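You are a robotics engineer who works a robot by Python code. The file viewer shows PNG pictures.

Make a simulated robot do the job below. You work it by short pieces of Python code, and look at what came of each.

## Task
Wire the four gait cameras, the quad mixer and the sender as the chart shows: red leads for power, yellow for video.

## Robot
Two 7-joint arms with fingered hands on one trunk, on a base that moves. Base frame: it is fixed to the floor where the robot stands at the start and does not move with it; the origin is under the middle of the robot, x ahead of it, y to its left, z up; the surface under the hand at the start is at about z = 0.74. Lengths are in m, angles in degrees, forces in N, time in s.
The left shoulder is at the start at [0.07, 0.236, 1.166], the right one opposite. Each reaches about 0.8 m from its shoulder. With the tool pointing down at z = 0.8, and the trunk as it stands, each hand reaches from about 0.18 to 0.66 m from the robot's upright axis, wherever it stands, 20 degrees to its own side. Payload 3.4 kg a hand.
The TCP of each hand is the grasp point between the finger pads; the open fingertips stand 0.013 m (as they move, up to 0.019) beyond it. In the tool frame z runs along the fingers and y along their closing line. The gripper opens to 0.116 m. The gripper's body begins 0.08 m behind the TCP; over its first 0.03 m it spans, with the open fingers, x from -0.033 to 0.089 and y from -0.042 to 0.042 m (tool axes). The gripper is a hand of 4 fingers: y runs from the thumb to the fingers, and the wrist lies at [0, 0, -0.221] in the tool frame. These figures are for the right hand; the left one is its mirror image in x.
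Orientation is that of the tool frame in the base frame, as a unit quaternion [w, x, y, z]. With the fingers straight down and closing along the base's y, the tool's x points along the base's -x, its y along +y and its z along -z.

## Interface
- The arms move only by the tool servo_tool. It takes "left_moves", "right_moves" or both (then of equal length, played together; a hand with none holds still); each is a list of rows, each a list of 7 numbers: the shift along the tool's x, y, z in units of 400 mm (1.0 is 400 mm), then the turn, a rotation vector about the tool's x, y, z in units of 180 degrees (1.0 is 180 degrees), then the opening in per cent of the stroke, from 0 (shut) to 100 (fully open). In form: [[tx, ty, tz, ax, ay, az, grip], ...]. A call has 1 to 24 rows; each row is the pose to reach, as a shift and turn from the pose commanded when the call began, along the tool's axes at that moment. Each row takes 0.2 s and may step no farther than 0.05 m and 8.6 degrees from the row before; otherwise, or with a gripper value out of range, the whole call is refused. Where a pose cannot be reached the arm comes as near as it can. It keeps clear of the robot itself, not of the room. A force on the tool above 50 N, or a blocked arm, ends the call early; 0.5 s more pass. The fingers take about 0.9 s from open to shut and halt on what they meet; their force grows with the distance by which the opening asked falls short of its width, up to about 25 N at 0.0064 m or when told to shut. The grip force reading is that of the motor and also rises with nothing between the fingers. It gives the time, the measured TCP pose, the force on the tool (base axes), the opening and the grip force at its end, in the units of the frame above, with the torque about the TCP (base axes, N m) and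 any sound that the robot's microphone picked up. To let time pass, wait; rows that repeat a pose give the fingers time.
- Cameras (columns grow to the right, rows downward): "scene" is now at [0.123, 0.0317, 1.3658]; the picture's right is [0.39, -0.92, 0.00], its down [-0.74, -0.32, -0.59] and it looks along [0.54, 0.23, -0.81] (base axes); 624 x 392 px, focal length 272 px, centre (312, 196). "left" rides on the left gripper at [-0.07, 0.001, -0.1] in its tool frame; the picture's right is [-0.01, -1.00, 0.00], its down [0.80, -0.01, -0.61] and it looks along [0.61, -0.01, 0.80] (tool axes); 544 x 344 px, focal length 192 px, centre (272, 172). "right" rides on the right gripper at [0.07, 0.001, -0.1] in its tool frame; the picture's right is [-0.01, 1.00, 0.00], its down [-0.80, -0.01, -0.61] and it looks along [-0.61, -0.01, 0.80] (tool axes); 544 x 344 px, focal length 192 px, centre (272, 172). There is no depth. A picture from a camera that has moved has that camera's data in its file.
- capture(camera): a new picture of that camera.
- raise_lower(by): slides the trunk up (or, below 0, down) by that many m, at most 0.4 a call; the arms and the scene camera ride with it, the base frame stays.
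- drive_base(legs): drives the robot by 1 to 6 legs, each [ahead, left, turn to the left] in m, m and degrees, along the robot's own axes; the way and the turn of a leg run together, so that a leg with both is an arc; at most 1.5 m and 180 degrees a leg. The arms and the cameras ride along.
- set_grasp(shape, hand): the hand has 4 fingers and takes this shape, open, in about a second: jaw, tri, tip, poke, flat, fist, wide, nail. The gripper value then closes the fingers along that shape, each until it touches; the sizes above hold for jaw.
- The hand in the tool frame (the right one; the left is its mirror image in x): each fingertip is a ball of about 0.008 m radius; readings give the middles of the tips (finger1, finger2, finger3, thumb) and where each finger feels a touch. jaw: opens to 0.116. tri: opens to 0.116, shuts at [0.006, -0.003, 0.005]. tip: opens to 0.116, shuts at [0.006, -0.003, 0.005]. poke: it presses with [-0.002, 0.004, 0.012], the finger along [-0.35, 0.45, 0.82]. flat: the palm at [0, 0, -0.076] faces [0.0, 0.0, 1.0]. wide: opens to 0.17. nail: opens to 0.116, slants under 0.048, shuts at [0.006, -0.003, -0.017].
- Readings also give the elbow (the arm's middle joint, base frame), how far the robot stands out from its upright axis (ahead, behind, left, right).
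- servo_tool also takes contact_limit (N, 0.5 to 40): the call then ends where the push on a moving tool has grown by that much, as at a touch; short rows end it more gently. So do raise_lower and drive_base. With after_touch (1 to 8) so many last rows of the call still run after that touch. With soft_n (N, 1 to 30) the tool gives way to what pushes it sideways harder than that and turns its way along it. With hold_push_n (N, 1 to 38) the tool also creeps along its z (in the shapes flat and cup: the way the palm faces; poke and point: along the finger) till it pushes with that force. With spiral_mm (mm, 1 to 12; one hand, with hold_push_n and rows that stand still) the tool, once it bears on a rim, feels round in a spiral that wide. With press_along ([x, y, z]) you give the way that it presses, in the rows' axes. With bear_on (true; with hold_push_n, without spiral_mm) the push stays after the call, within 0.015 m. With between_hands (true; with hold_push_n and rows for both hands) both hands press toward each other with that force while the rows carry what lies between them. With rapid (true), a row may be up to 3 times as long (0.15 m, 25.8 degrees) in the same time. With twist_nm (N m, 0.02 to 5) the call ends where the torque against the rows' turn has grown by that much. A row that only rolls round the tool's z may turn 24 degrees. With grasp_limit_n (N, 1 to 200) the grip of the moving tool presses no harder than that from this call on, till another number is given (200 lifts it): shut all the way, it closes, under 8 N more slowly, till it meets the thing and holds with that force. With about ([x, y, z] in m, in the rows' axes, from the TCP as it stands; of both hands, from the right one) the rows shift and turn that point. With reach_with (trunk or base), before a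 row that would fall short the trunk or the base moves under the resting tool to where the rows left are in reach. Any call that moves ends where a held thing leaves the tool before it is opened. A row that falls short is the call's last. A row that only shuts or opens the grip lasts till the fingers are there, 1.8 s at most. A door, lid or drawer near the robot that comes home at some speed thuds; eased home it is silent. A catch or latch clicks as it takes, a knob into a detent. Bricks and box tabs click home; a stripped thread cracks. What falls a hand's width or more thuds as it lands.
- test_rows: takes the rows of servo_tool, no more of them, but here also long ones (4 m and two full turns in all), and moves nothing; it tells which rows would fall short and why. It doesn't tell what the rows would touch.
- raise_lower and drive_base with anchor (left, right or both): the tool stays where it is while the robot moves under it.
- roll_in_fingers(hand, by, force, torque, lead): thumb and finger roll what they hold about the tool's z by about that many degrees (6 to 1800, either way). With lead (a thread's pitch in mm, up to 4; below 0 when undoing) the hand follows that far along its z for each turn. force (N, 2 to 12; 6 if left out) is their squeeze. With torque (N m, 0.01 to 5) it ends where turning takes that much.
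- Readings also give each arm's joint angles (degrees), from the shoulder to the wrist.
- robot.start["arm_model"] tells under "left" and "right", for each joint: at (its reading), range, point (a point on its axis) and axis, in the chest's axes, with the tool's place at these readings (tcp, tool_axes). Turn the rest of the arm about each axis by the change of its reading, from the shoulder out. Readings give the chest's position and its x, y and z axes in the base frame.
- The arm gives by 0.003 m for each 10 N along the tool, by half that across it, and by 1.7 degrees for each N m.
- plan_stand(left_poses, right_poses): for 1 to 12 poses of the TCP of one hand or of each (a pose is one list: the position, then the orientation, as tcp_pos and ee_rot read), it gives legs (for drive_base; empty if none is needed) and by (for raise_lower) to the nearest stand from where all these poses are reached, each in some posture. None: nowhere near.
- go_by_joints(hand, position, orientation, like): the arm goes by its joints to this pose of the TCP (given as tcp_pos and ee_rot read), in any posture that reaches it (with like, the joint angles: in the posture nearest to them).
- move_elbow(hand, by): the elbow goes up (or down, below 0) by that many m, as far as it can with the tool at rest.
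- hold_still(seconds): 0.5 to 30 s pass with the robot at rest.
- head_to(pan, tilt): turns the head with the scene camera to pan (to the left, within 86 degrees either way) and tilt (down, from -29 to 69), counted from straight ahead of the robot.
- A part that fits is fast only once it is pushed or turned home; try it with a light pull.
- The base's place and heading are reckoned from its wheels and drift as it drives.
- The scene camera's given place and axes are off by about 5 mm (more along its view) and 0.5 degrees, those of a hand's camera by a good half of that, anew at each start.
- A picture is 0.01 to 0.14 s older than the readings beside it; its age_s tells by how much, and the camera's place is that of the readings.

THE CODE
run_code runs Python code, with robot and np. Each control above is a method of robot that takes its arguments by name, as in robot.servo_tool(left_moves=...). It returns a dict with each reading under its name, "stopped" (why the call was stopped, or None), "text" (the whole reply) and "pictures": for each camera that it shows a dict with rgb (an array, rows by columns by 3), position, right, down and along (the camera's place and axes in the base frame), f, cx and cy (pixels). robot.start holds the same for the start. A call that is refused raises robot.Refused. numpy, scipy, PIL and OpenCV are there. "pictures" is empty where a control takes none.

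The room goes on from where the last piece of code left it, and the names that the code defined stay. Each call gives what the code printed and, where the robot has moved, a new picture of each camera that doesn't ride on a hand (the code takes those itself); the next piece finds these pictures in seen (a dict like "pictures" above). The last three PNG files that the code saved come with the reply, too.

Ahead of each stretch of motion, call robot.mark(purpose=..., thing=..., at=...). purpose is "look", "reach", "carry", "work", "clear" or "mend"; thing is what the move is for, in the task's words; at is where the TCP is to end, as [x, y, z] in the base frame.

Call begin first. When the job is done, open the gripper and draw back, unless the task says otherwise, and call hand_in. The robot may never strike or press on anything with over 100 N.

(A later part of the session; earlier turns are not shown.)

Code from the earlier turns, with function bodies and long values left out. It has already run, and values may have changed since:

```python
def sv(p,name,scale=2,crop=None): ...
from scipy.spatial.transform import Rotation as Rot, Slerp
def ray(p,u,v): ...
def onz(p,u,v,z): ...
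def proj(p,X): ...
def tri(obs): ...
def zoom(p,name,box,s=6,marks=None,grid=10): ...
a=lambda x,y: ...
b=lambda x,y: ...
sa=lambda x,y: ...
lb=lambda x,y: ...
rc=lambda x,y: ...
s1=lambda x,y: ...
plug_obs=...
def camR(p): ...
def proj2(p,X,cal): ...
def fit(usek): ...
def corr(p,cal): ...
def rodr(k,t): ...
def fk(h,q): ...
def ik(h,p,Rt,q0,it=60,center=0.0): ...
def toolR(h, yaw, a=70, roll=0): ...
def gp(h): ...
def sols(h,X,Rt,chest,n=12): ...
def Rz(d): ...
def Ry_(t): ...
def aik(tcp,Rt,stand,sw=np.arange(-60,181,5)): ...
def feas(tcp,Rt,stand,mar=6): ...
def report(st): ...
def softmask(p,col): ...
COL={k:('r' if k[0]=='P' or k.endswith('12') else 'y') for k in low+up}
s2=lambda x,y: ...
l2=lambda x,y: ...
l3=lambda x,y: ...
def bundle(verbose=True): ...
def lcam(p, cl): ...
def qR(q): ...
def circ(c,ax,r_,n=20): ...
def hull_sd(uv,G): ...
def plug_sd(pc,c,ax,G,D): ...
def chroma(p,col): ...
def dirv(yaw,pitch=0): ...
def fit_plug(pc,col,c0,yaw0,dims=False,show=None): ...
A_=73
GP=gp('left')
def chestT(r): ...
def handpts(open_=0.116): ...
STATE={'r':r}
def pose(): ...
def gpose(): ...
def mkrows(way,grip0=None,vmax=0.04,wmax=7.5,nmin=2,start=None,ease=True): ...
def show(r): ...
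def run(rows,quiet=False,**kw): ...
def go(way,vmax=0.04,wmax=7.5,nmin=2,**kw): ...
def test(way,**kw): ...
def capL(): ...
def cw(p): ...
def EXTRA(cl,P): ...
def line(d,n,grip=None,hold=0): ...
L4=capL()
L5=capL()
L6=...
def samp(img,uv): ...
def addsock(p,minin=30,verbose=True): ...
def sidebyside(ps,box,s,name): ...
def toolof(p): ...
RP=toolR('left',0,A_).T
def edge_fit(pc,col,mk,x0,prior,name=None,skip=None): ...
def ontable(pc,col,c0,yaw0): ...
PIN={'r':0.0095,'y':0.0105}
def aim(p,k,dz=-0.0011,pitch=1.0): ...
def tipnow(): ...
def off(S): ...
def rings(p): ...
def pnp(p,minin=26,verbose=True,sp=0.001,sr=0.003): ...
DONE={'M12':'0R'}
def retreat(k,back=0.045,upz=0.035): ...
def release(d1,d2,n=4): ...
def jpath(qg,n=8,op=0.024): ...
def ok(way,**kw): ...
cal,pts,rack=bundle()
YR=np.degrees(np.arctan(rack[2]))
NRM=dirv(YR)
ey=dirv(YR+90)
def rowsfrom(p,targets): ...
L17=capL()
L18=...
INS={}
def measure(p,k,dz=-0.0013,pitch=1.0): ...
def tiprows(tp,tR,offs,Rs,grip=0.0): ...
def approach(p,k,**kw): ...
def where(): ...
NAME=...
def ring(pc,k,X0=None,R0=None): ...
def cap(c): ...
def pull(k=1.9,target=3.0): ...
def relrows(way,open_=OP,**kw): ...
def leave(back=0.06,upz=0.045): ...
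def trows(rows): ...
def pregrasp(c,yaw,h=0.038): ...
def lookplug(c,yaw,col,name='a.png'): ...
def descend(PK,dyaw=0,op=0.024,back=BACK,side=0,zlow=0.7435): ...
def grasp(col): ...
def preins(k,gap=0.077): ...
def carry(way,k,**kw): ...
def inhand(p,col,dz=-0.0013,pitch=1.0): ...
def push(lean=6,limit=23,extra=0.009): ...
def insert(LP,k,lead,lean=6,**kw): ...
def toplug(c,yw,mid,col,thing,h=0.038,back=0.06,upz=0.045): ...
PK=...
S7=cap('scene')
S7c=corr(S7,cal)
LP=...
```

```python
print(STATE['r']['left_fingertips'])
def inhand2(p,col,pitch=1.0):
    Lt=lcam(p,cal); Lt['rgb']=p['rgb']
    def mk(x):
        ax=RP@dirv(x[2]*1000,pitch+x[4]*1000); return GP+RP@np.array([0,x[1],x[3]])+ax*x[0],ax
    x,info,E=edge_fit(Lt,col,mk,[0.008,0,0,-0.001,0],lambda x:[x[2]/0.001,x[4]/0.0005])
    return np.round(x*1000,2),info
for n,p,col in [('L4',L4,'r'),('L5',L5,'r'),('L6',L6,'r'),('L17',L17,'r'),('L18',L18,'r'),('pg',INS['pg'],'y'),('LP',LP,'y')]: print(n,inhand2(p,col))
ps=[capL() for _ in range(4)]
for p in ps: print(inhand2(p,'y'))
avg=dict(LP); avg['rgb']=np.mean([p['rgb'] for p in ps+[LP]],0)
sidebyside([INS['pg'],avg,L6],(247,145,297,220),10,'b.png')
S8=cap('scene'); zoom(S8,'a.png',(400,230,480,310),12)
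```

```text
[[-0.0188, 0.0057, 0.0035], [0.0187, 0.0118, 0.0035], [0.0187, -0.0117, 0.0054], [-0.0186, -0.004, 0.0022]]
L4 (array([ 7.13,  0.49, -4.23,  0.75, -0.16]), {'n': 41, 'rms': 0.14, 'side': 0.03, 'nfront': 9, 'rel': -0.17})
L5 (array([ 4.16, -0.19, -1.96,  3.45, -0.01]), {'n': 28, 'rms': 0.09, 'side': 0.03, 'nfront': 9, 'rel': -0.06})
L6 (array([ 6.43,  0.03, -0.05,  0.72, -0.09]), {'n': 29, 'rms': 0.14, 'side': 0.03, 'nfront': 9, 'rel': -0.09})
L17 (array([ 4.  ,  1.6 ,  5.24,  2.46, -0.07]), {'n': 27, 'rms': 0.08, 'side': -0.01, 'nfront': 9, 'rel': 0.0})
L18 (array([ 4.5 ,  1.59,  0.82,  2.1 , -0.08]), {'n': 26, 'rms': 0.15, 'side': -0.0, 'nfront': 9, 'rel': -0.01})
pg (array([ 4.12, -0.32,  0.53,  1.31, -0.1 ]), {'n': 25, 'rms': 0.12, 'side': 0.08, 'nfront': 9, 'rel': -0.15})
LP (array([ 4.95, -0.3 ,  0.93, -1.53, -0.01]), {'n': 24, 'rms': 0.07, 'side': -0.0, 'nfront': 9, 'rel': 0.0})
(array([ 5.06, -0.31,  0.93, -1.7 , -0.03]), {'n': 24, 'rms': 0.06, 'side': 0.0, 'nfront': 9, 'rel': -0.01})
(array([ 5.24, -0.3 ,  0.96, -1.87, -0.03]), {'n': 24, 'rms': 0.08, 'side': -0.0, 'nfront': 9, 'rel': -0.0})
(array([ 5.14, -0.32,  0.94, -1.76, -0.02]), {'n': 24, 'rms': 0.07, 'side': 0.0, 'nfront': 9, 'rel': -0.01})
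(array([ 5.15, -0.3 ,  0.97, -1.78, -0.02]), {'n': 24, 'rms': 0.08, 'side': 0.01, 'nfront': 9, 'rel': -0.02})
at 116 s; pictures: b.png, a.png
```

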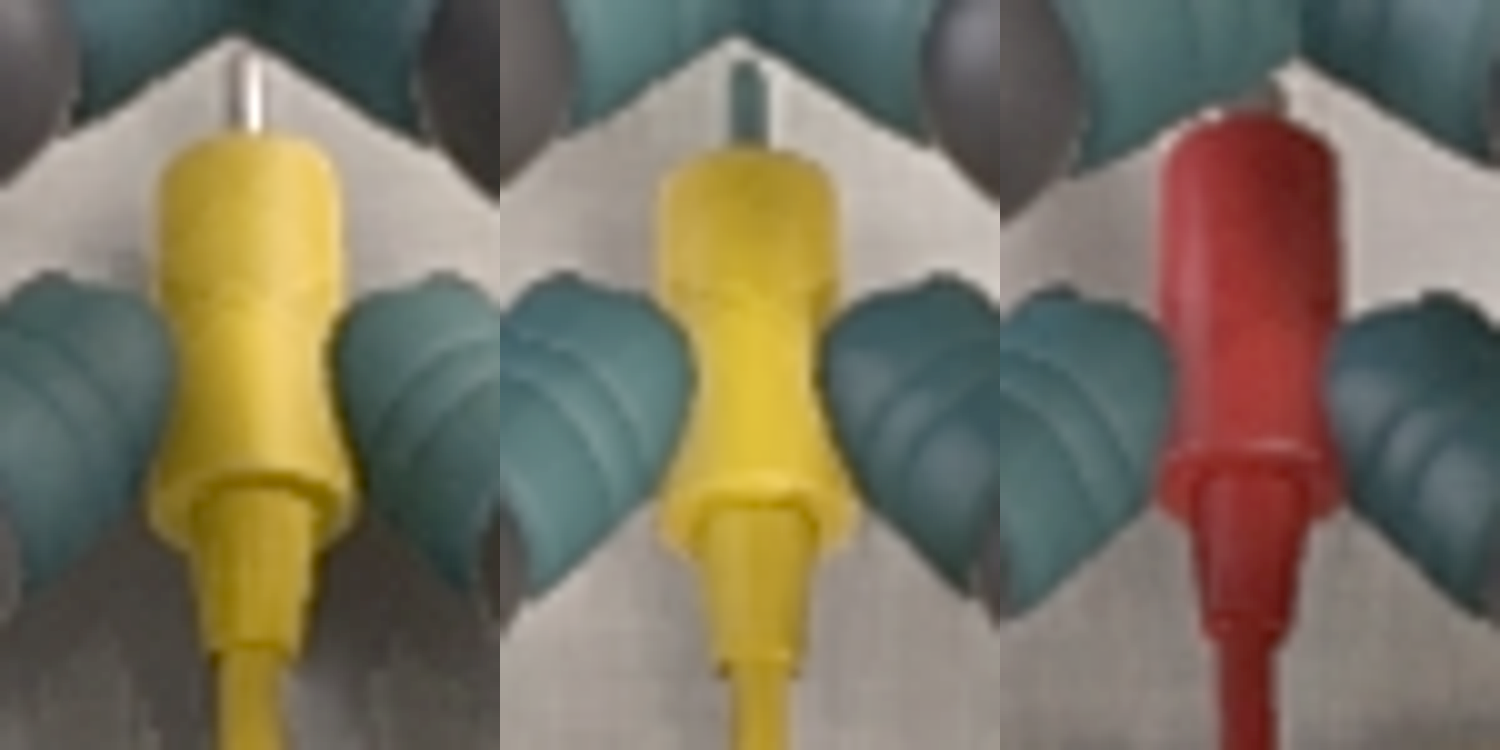

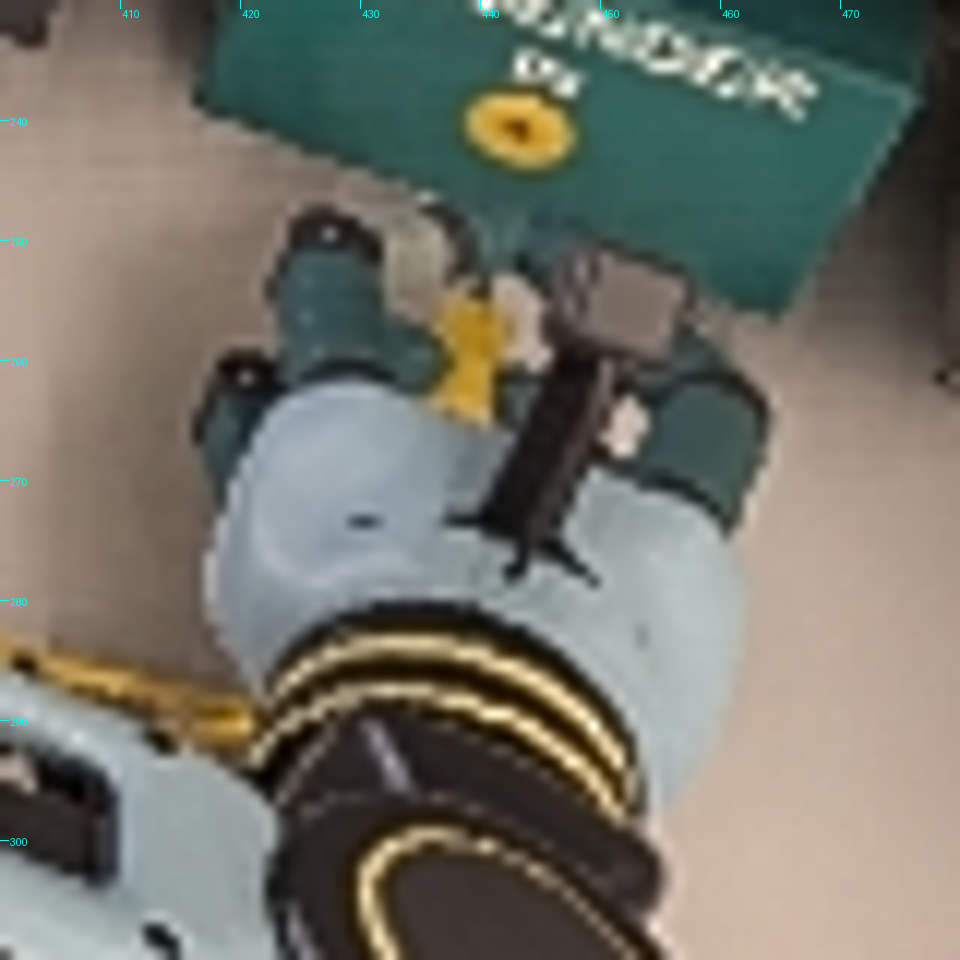

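```python
for dz in (-0.0013,-0.0025,-0.0036): print(dz,inhand(LP,'y',dz)[2]*1000)
insert(LP,'SEND','2R',lean=8,dz=-0.0034,pitch=0.7)
S7=cap('scene'); S7c=corr(S7,cal); zoom(S7,'a.png',(200,160,510,330),5,marks=[proj(S7c,pts[k]) for k in plug_obs])
```

```text
-0.0013 [ 4.7586 -0.2955  0.8224]
-0.0025 [ 5.729  -0.3225  0.7991]
-0.0036 [ 6.619  -0.3397  0.719 ]
pnp ['M3', 'MOUT', 'SEND'] dpos [-0.5935 -0.8421 -1.1472] drot [-0.2337  0.1239 -0.062 ] rms px 0.02
inhand s,y,yaw [ 6.5096 -0.3348  0.7181] {'n': 24, 'rms': 0.16, 'side': -0.12, 'nfront': 9, 'rel': -0.2} own [ 0.    0.02 -0.01] | tip->socket [44.5958  0.1713  2.4055] plug yaw -2.3 pitch 0.5
stop None | G [ 0.707  -0.0111  0.7749] yaw -3.6 a 72.9 F [-0.1, 0.1, 0.0]  open 0.0018 gf 25.5 q [34.5, 30.7, -63.5, 86.9, 149.7, 73.6, 4.8] elb [0.4166, 0.2908, 0.9288] t 117.5
    left_touch [None, [0.0204, 0.0059, 0.0051], [0.0198, -0.0078, 0.0047], None]
pnp ['MOUT'] dpos [ 0.0971 -0.1026 -0.0093] drot [-0.0067 -0.0053 -0.0118] rms px 0.00
   tip->socket [ 4.8844 -0.4104  0.6545]
stop None | G [ 0.7264 -0.0125  0.7746] yaw -3.7 a 80.3 F [-16.0, 4.9, 4.4] [-15.62, 5.25, 2.37] open 0.0026 gf 24.8 q [35.2, 28.0, -65.0, 78.4, 140.4, 70.5, 11.5] elb [0.4161, 0.2775, 0.9264] t 119.7
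    left_touch [None, [0.0215, 0.0062, 0.0037], [0.0204, -0.0058, 0.0036], None]
    heard snap
   moment [0.11, 0.4, 0.08]
pnp ['MOUT'] dpos [-0.1151  0.0131 -0.1004] drot [-0.0054  0.012   0.0078] rms px 0.00
   tip->socket [-14.2498   0.6836  -4.9115]
stop None | G [ 0.7235 -0.0108  0.7747] yaw -3.6 a 80.8 F [1.2, 0.1, 1.9] [0.11, 0.44, 2.19] open 0.0026 gf 24.9 q [34.6, 28.4, -65.0, 79.5, 139.2, 71.3, 11.9] elb [0.415, 0.2789, 0.9284] t 120.5
    left_touch [None, [0.0213, 0.006, 0.0037], [0.0209, -0.0071, 0.0043], None]
PULL 1.1930011872009105
pnp ['MOUT'] dpos [-0.1619 -0.3437 -0.5604] drot [-0.052   0.0399 -0.0095] rms px 0.00
   tip->socket [-12.8254   0.0921  -5.14  ]
at 121 s; pictures: scene, b.png, a.png
```

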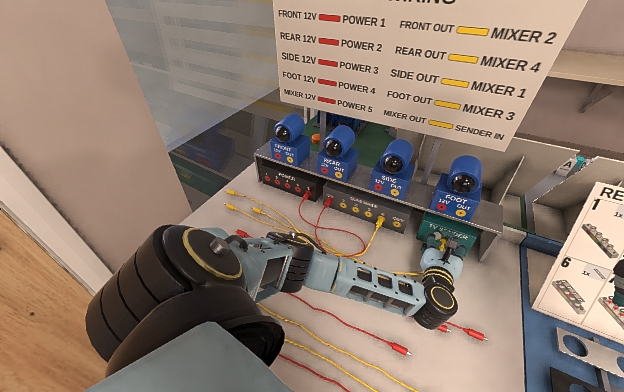

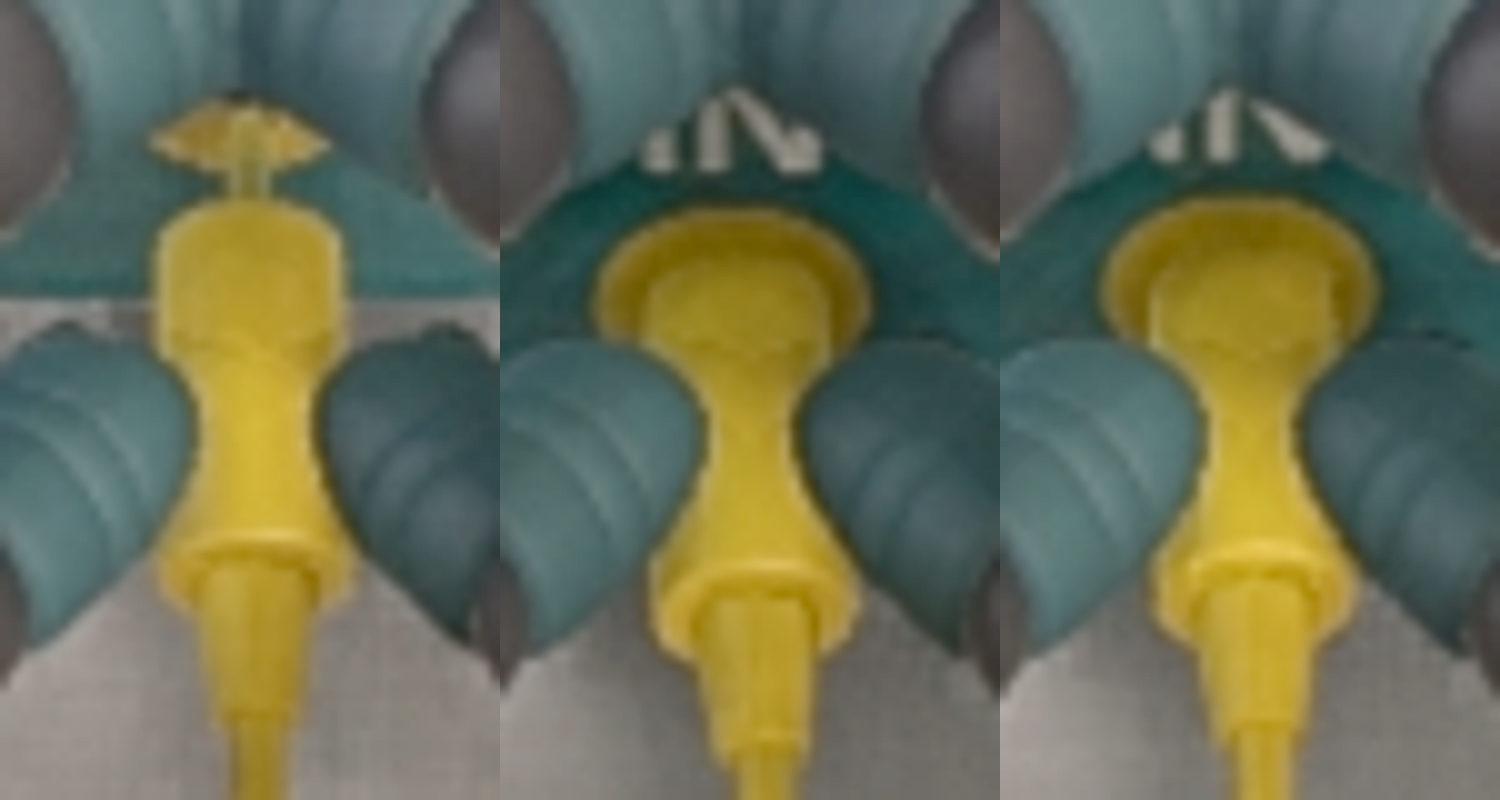

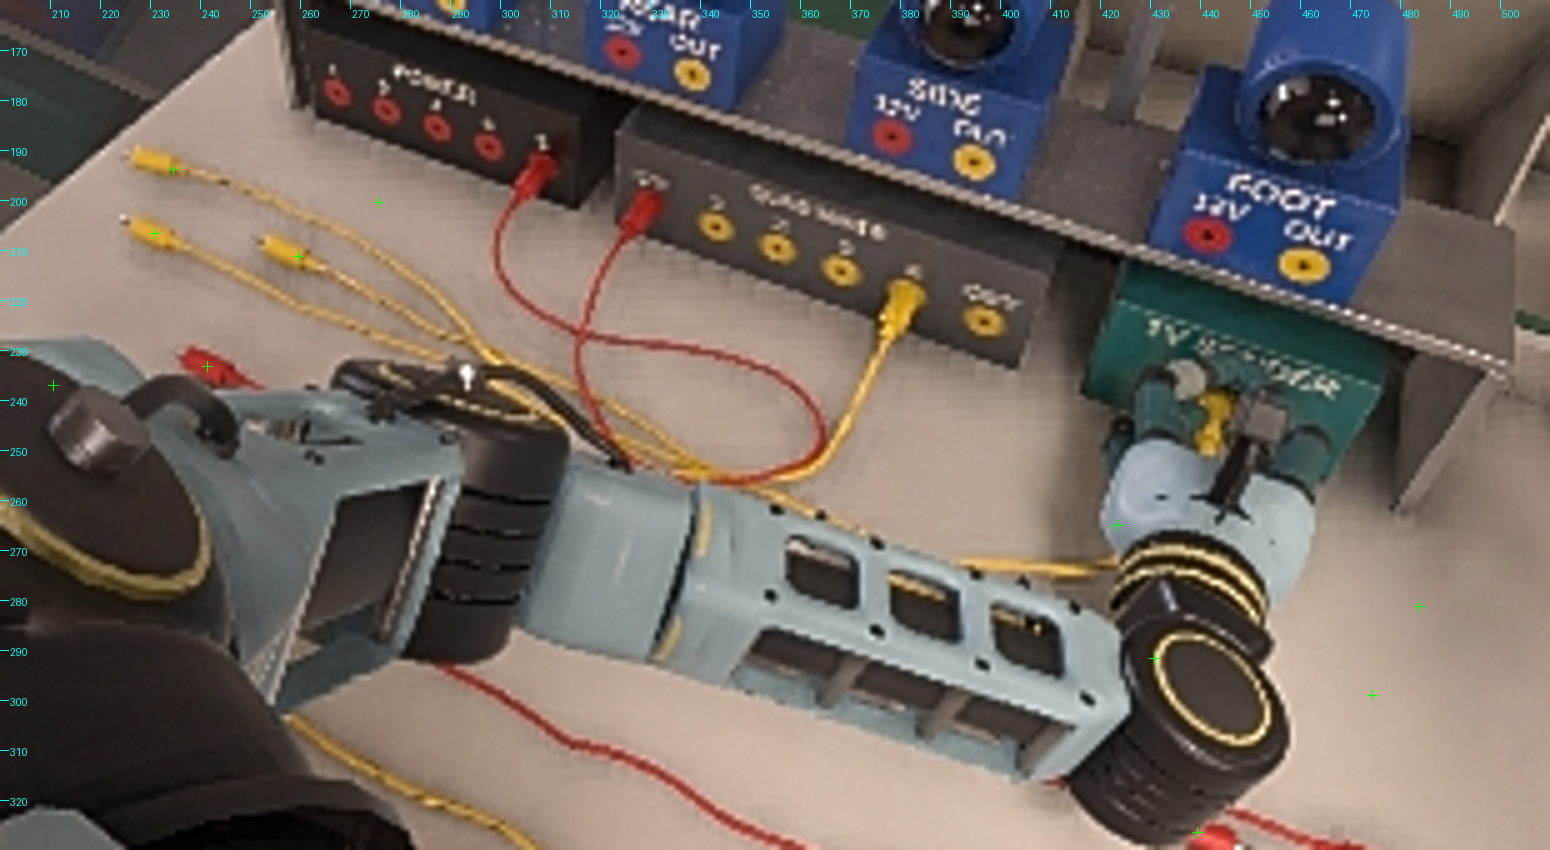

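```python
PK=toplug(pts['3R'],-93,[([0.625,-0.02,0.815],toolR('left',-50,A_),0.025),([0.597,-0.005,0.80],toolR('left',-86,A_),0.025)],'y','third yellow lead')
S7=cap('scene'); S7c=corr(S7,cal); zoom(S7,'b.png',(200,160,510,330),5)
```

```text
17 every row is in reach
stop None | G [0.5927 0.0023 0.7837] yaw -92.9 a 73.1 F [0.3, -0.1, -0.7]  open 0.0243 gf 0.1 q [10.3, 49.3, -26.3, 87.5, 127.2, -46.2, -0.1] elb [0.3816, 0.4093, 0.9467] t 124.4
plug [ 0.5903 -0.0073  0.745 ] -85.4 {'n': 41, 'rms': 0.11, 'side': -0.06, 'nfront': 9, 'rel': -0.17} | coarse [ 0.5905 -0.0065  0.745 ] -85.3 G [0.5943 0.0015 0.7835]
at 124 s; pictures: scene, a.png, b.png
```

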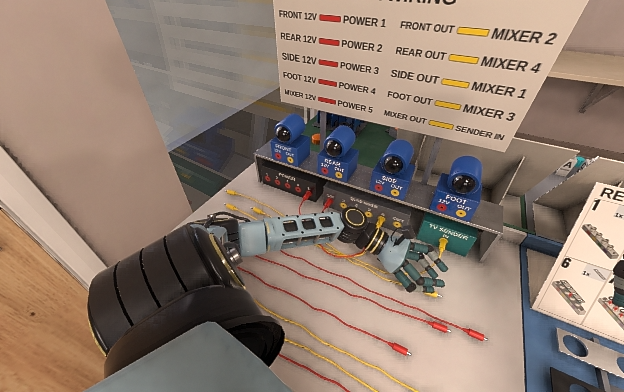

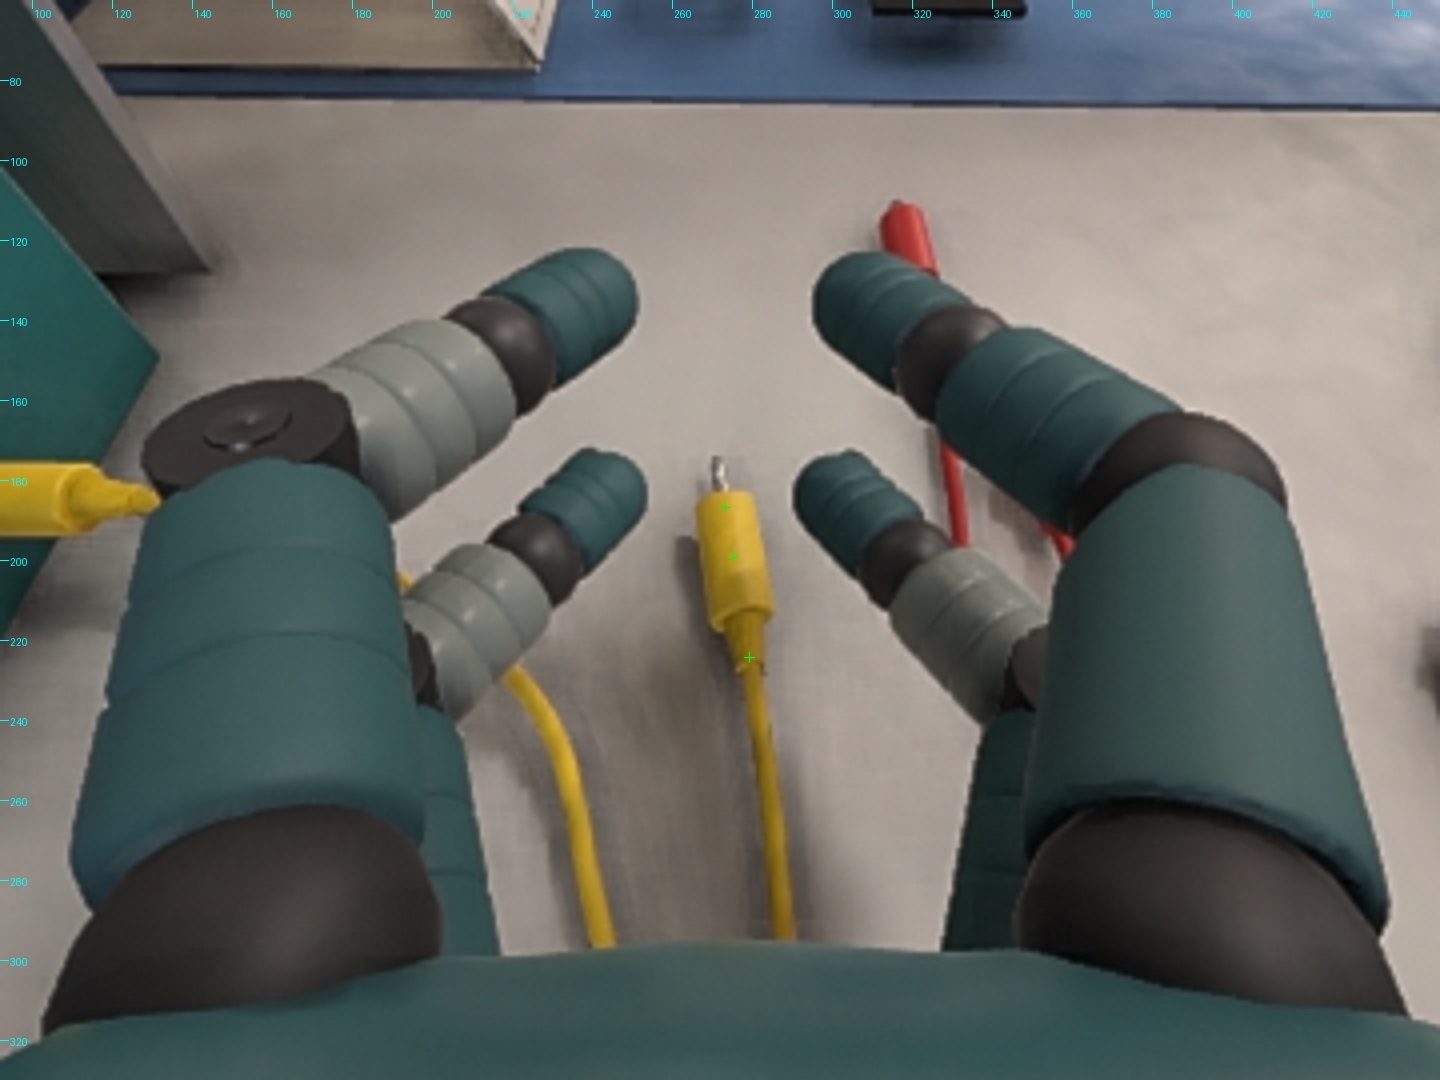

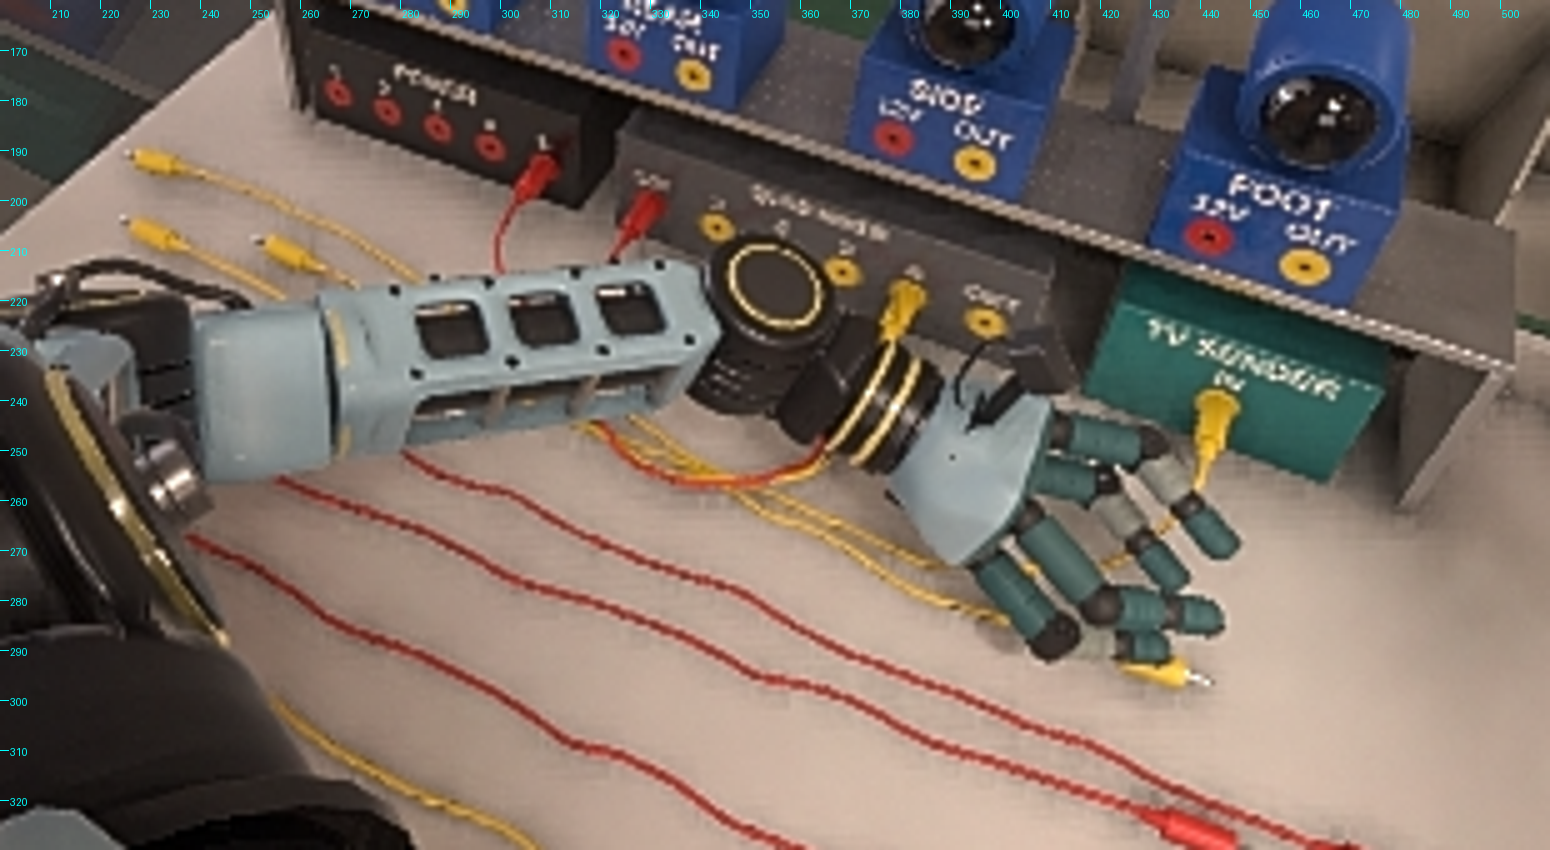

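```python
def grasp(col,press=0.0018):
    p_,R_=pose(); d=[float(v) for v in R_.T@np.array([0,0,-press])/0.4]
    r=run([d+[0,0,0,STATE['grip']],d+[0,0,0,0]]); print('   tips',r['left_fingertips'])
    p=capL(); c,ax,x,info=inhand(p,col,DZ,0); print('   inhand',x*1000,info,inhand2(p,col,0)[0]); INS['pg']=p; INS['sg']=x[0]
    t=np.array(r['left_fingertips']); return 0.019<t[1,1]-t[2,1]<0.028 and 0.003<x[0]<0.0115
DZ=-0.0005
def pull(k=1.75,target=3.0):
    r=STATE['r']; F=-(np.array(r['left_contact_force'])@NRM+np.array(r.get('left_mean force',r['left_contact_force']))@NRM)/2
    d=(F+target)/k*0.001; p,R=pose(); g=STATE['grip']
    rows=[[float(v) for v in R.T@(-NRM*d*f)/0.4]+[0,0,0,g] for f in (0.6,1,1,1)]
    r=run(rows); return np.array(r['left_contact_force'])@NRM
def check(LP,k):
    col=COL[k]; print('s at grasp %.2f now %.2f'%(INS['sg']*1000,inhand(LP,col,DZ)[2][0]*1000),'size fit',inhand2(LP,col)[0])
    measure(LP,k,dz=DZ); sidebyside([INS['pg'],LP],(247,140,297,220),9,'b.png')
r=descend(PK); LP=None
if abs(gpose()[0][2]-0.7464)<0.002 and grasp('y'):
    X,R=gpose()
    way=[(X+[-0.003,0.004,0.025],R,0),([0.60,0.09,0.80],toolR('left',-50,A_),0),([0.655,0.185,0.785],toolR('left',-12,A_),0),(preins('M3'),toolR('left',YR,A_),0)]
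    LP=carry(way,'M3')
    if LP is not None: check(LP,'M3')
```

```text
stop stopped in row 10 (left hand): the force on the tool changed by as much as was asked; the commanded pose now lies on the row's line, as far along as the tool got | G [0.5894 0.0005 0.7466] yaw -85.7 a 73.1 F [0.1, 1.3, 1.2]  open 0.0232 gf 0.0 q [4.3, 45.6, -24.9, 88.0, 126.0, -37.5, -2.7] elb [0.3592, 0.4052, 0.9267] t 127.6
    left_touch [None, [0.0262, 0.0203, 0.0074], [0.0254, -0.02, 0.0068], None]
    stopped in row 10 (left hand) the force on the tool changed by as much as was asked; the commanded pose now lies on the row's line, as far along as the tool got
stop None | G [0.5897 0.0009 0.7464] yaw -85.6 a 73.3 F [1.7, 0.0, 5.4]  open 0.0 gf 22.8 q [4.3, 45.4, -24.7, 87.6, 126.1, -37.8, -3.1] elb [0.3588, 0.402, 0.9298] t 129.2
    left_touch [None, [0.0216, 0.0109, 0.0099], [0.0205, -0.0089, 0.0058], None]
   tips [[-0.019, 0.0063, 0.0062], [0.0186, 0.0127, 0.0052], [0.0189, -0.0138, 0.0051], [-0.0194, -0.0056, 0.005]]
   inhand [ 5.6526  0.3287 -1.2442] {'n': 25, 'rms': 0.24, 'side': -0.12, 'nfront': 9, 'rel': -0.36} [ 3.14  0.4  -1.69  2.53 -0.11]
13 every row is in reach
stop None | G [0.6769 0.2018 0.7702] yaw -2.7 a 73.1 F [-0.3, 0.4, -1.0]  open 0.0 gf 25.2 q [-19.0, 47.3, -15.4, 113.7, 139.1, 54.2, 2.0] elb [0.2946, 0.4512, 0.9388] t 132.5
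    left_touch [None, [0.0189, 0.0079, 0.0052], [0.0182, -0.0067, 0.0041], None]
s at grasp 5.65 now 5.35 size fit [ 4.48  0.72 -0.22  0.57 -0.06]
pnp ['M1', 'M2', 'M3', 'MOUT'] dpos [0.6305 0.6513 0.0759] drot [ 0.0525 -0.042   0.063 ] rms px 0.02
inhand s,y,yaw [ 5.3467  0.7101 -0.1304] {'n': 25, 'rms': 0.13, 'side': -0.04, 'nfront': 9, 'rel': -0.14} own [-0.   -0.01  0.02] | tip->socket [47.8287 -0.8498  0.6832] plug yaw -2.7 pitch 1.2
at 133 s; pictures: scene, a.png, b.png
```

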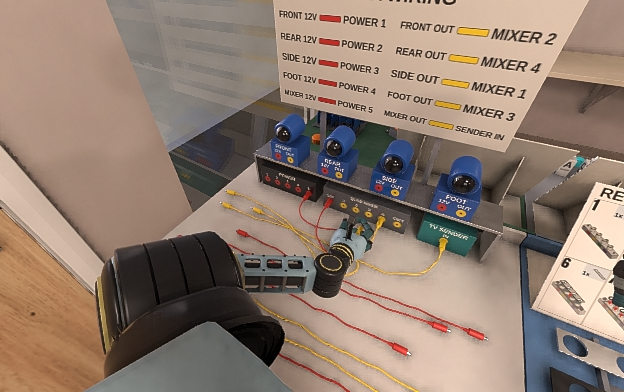

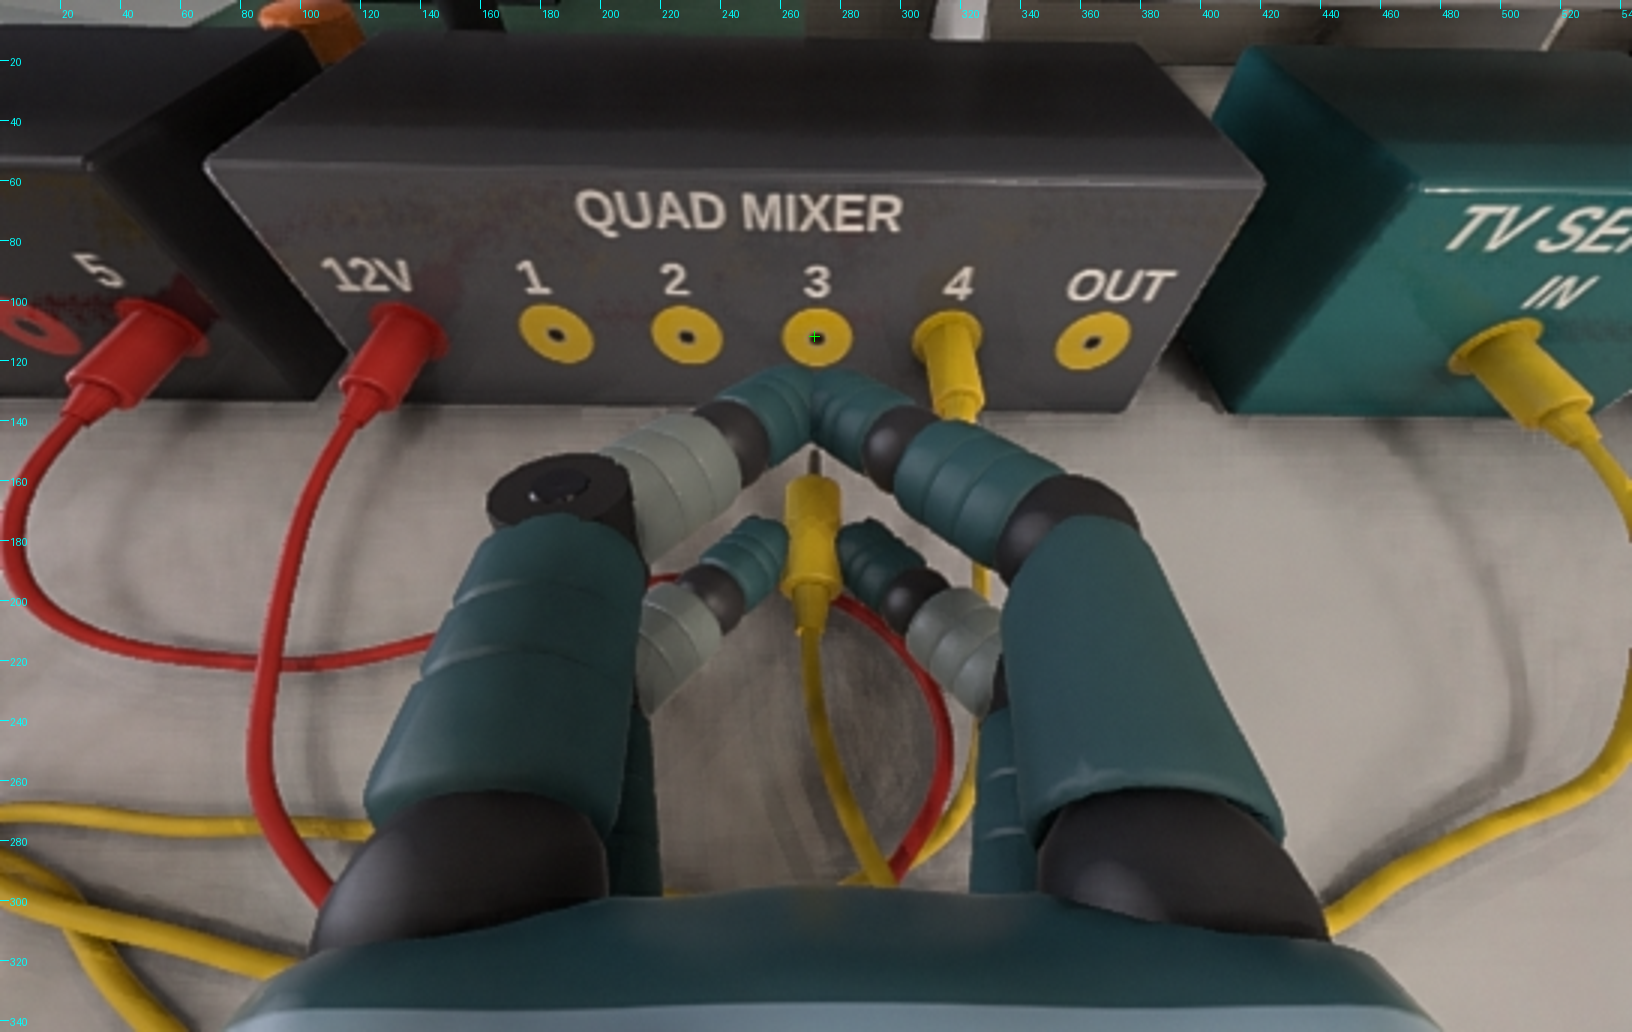

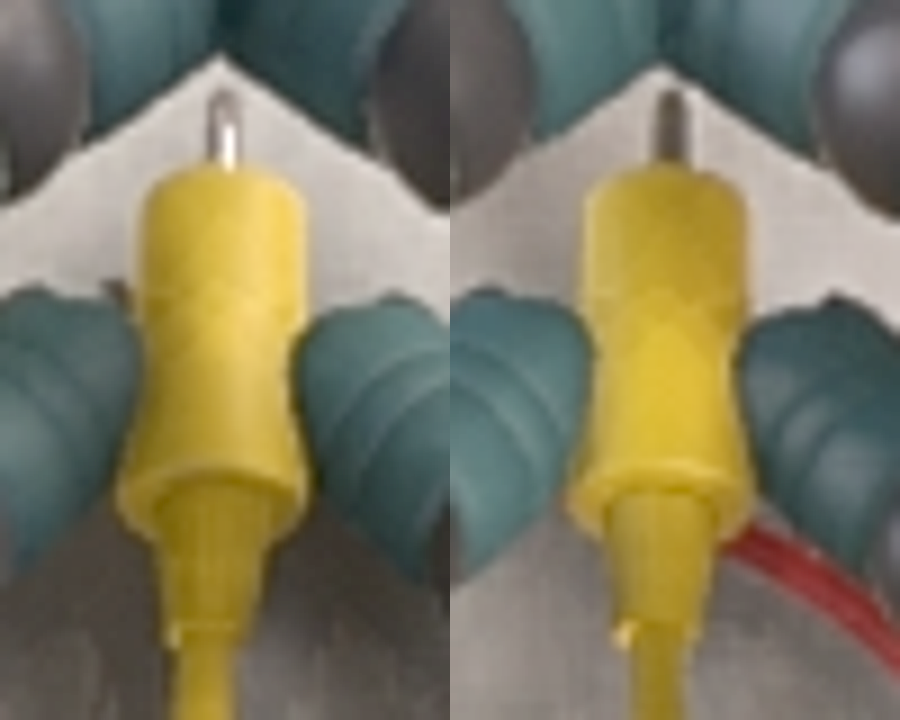

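```python
BACK=0.0087
def autolean(s):
    t=np.array(STATE['r']['left_fingertips']); zu=max(t[0,2],t[3,2])
    fwd=0.0111+(zu-0.005)*0.956+0.0105; return float(np.clip((fwd-(s+0.013-0.002))/0.00064,2,11))
def scene(name='a.png',box=(200,140,510,330)):
    S=cap('scene'); zoom(S,name,box,5); return corr(S,cal)
ln=autolean(0.00535); print(ln)
insert(LP,'M3','3R',lean=ln,dz=DZ); Sc=scene()
```

```text
9.995625000000008
pnp ['M1', 'M2', 'M3', 'MOUT'] dpos [0.6305 0.6513 0.0759] drot [ 0.0525 -0.042   0.063 ] rms px 0.02
inhand s,y,yaw [ 5.3467  0.7101 -0.1304] {'n': 25, 'rms': 0.13, 'side': -0.04, 'nfront': 9, 'rel': -0.14} own [-0.   -0.01  0.02] | tip->socket [47.8287 -0.8498  0.6832] plug yaw -2.7 pitch 1.2
stop None | G [0.7211 0.1973 0.7692] yaw -3.2 a 72.9 F [0.3, -0.1, -0.2]  open 0.0 gf 25.0 q [-10.5, 46.6, -16.6, 105.8, 143.3, 49.3, -0.8] elb [0.3183, 0.4369, 0.9349] t 133.8
    left_touch [None, [0.019, 0.008, 0.0051], [0.0181, -0.006, 0.0038], None]
pnp ['M1', 'MOUT'] dpos [-0.8607 -0.1473  0.6065] drot [-0.0522  0.0175  0.0255] rms px 0.01
   tip->socket [3.3938 0.7782 0.7673]
stop None | G [0.7372 0.1968 0.7711] yaw -3.4 a 82.2 F [-18.4, 4.5, 1.5] [-17.83, 4.24, 0.77] open 0.0 gf 24.9 q [-8.3, 41.0, -17.3, 97.3, 124.1, 45.0, 10.8] elb [0.3148, 0.4192, 0.9153] t 135.9
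    left_touch [None, [0.0184, 0.0075, 0.0055], [0.0187, -0.0064, 0.0044], None]
    heard snap
   moment [0.07, 0.45, -0.02]
pnp ['MOUT'] dpos [-0.4556  0.0704 -0.5191] drot [ 0.0274  0.0499 -0.0173] rms px 0.01
   tip->socket [-11.7579   0.1369  -4.7362]
stop None | G [0.7353 0.1973 0.769 ] yaw -3.2 a 82.9 F [4.0, 0.3, 1.5] [2.63, 1.0, 1.85] open 0.0 gf 25.4 q [-9.6, 40.9, -16.9, 98.2, 122.3, 45.7, 12.0] elb [0.306, 0.4217, 0.913] t 136.8
    left_touch [None, [0.0184, 0.007, 0.0049], [0.0191, -0.0061, 0.0039], None]
PULL 3.97843977997623
pnp ['MOUT'] dpos [-0.5401  0.0212 -0.5815] drot [ 0.0273  0.057  -0.0233] rms px 0.01
   tip->socket [-11.2021   0.5071  -4.1527]
at 137 s; pictures: scene, b.png, a.png
```

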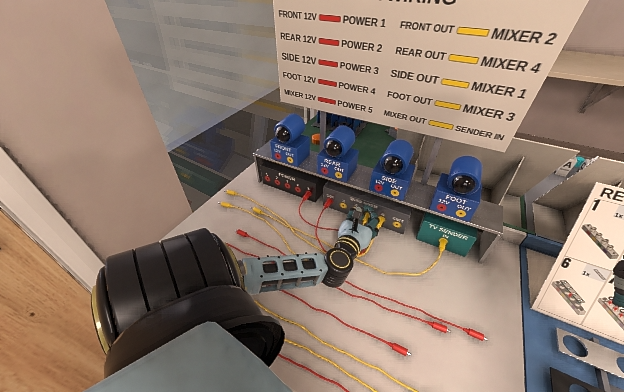

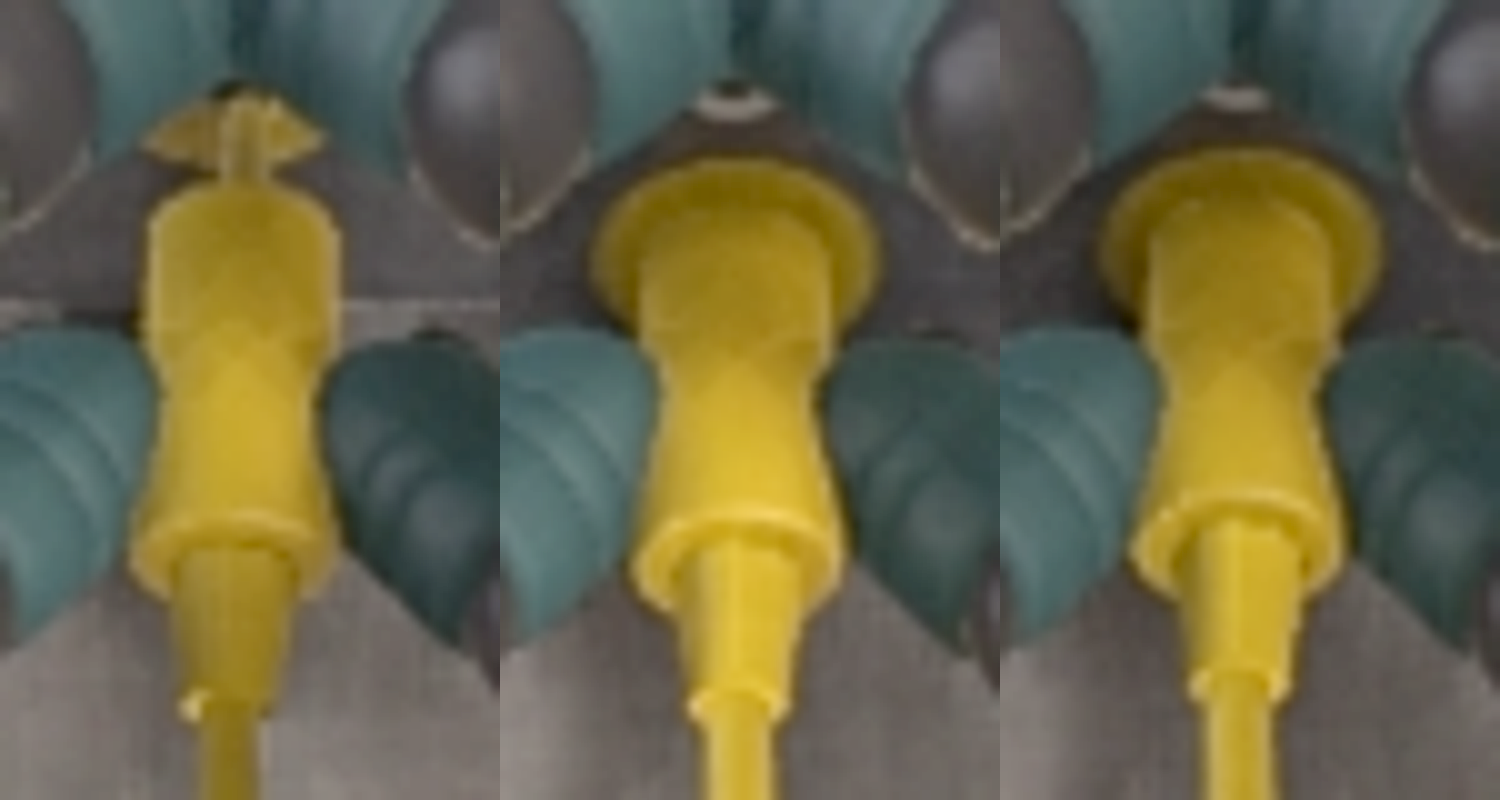

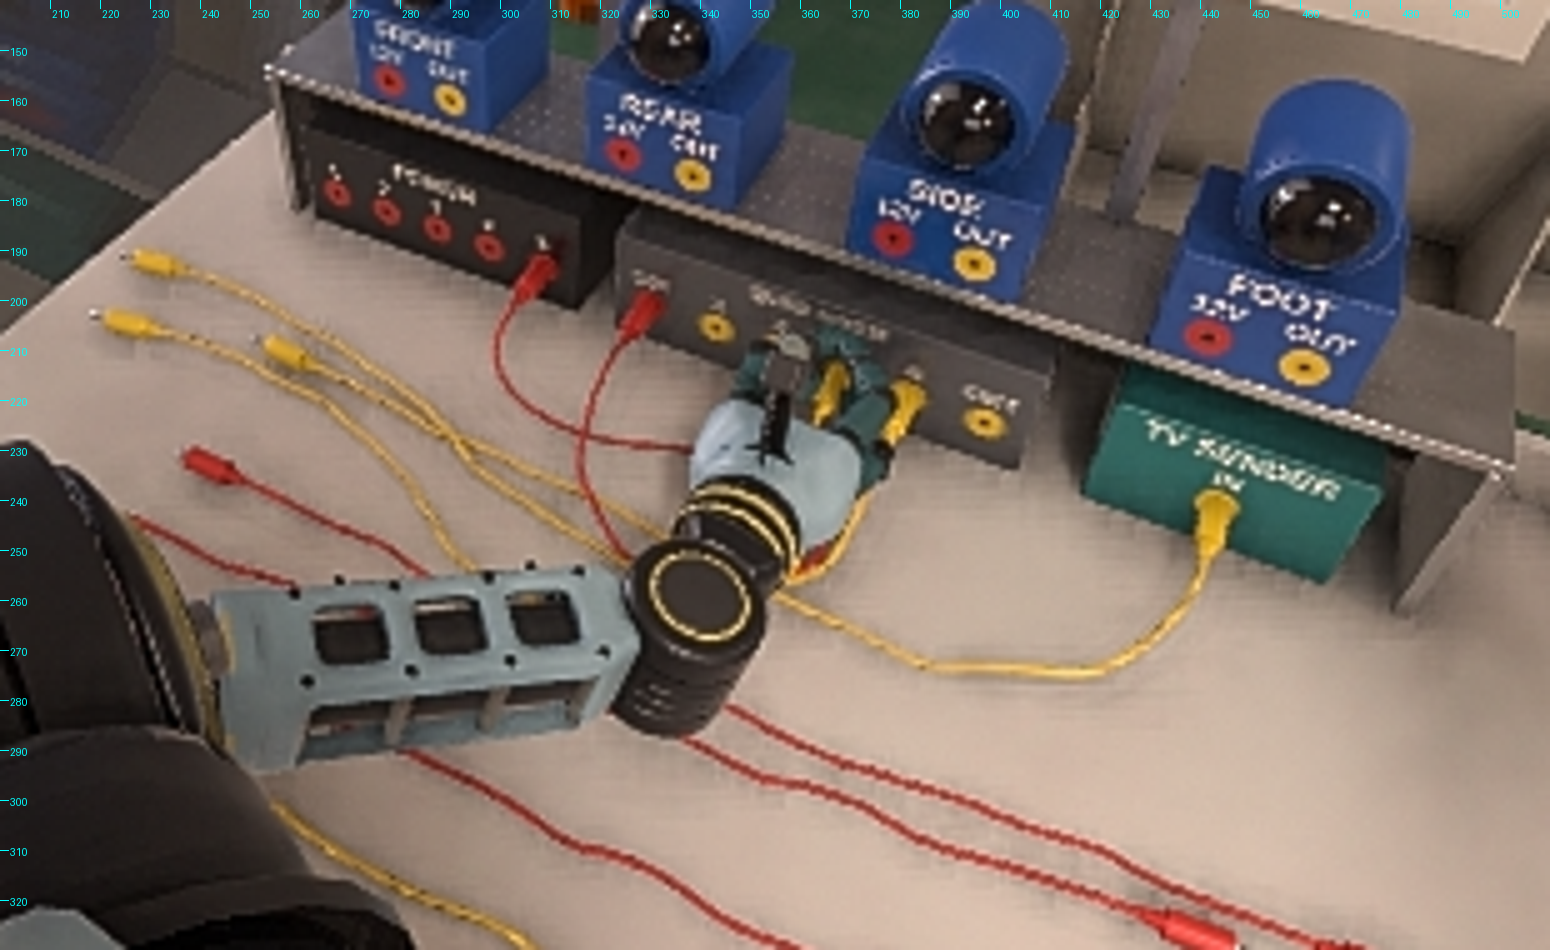

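```python
def sceneplug(Sc,x,y,yaw,col,box=(200,140),s=5):
    c,yw,e=fit_plug(Sc,col,onz(Sc,box[0]+x/s,box[1]+y/s,0.745),yaw); print('scene plug',c,round(yw,1),round(e,2)); return c,yw
c1L,y1L=sceneplug(Sc,153,263,92,'y'); c2L,y2L=sceneplug(Sc,285,352,88,'y'); c3L,y3L=sceneplug(Sc,126,322,95,'y')
PK=toplug(c3L,y3L,[([0.645,0.42,0.83],toolR('left',45,A_),0.025),([0.62,0.57,0.81],toolR('left',88,A_),0.025)],'y','third yellow lead, second plug')
Sc=scene('b.png')
```

```text
scene plug [0.6831 0.6472 0.745 ] 95.5 0.14
scene plug [0.6481 0.5189 0.745 ] 82.9 0.15
scene plug [0.6279 0.6255 0.745 ] 97.0 0.14
19 every row is in reach
stop None | G [0.6254 0.6174 0.7858] yaw 97.0 a 72.9 F [0.0, 0.2, 0.2]  open 0.0247 gf 0.0 q [5.7, 31.8, 27.4, 67.2, 132.0, 92.5, 2.4] elb [0.346, 0.3774, 0.9051] t 141.3
plug [0.6284 0.6284 0.745 ] 96.8 {'n': 41, 'rms': 0.15, 'side': -0.03, 'nfront': 9, 'rel': -0.28} | coarse [0.6286 0.6271 0.745 ] 96.3 G [0.6266 0.6181 0.7858]
at 141 s; pictures: scene, a.png, b.png
```

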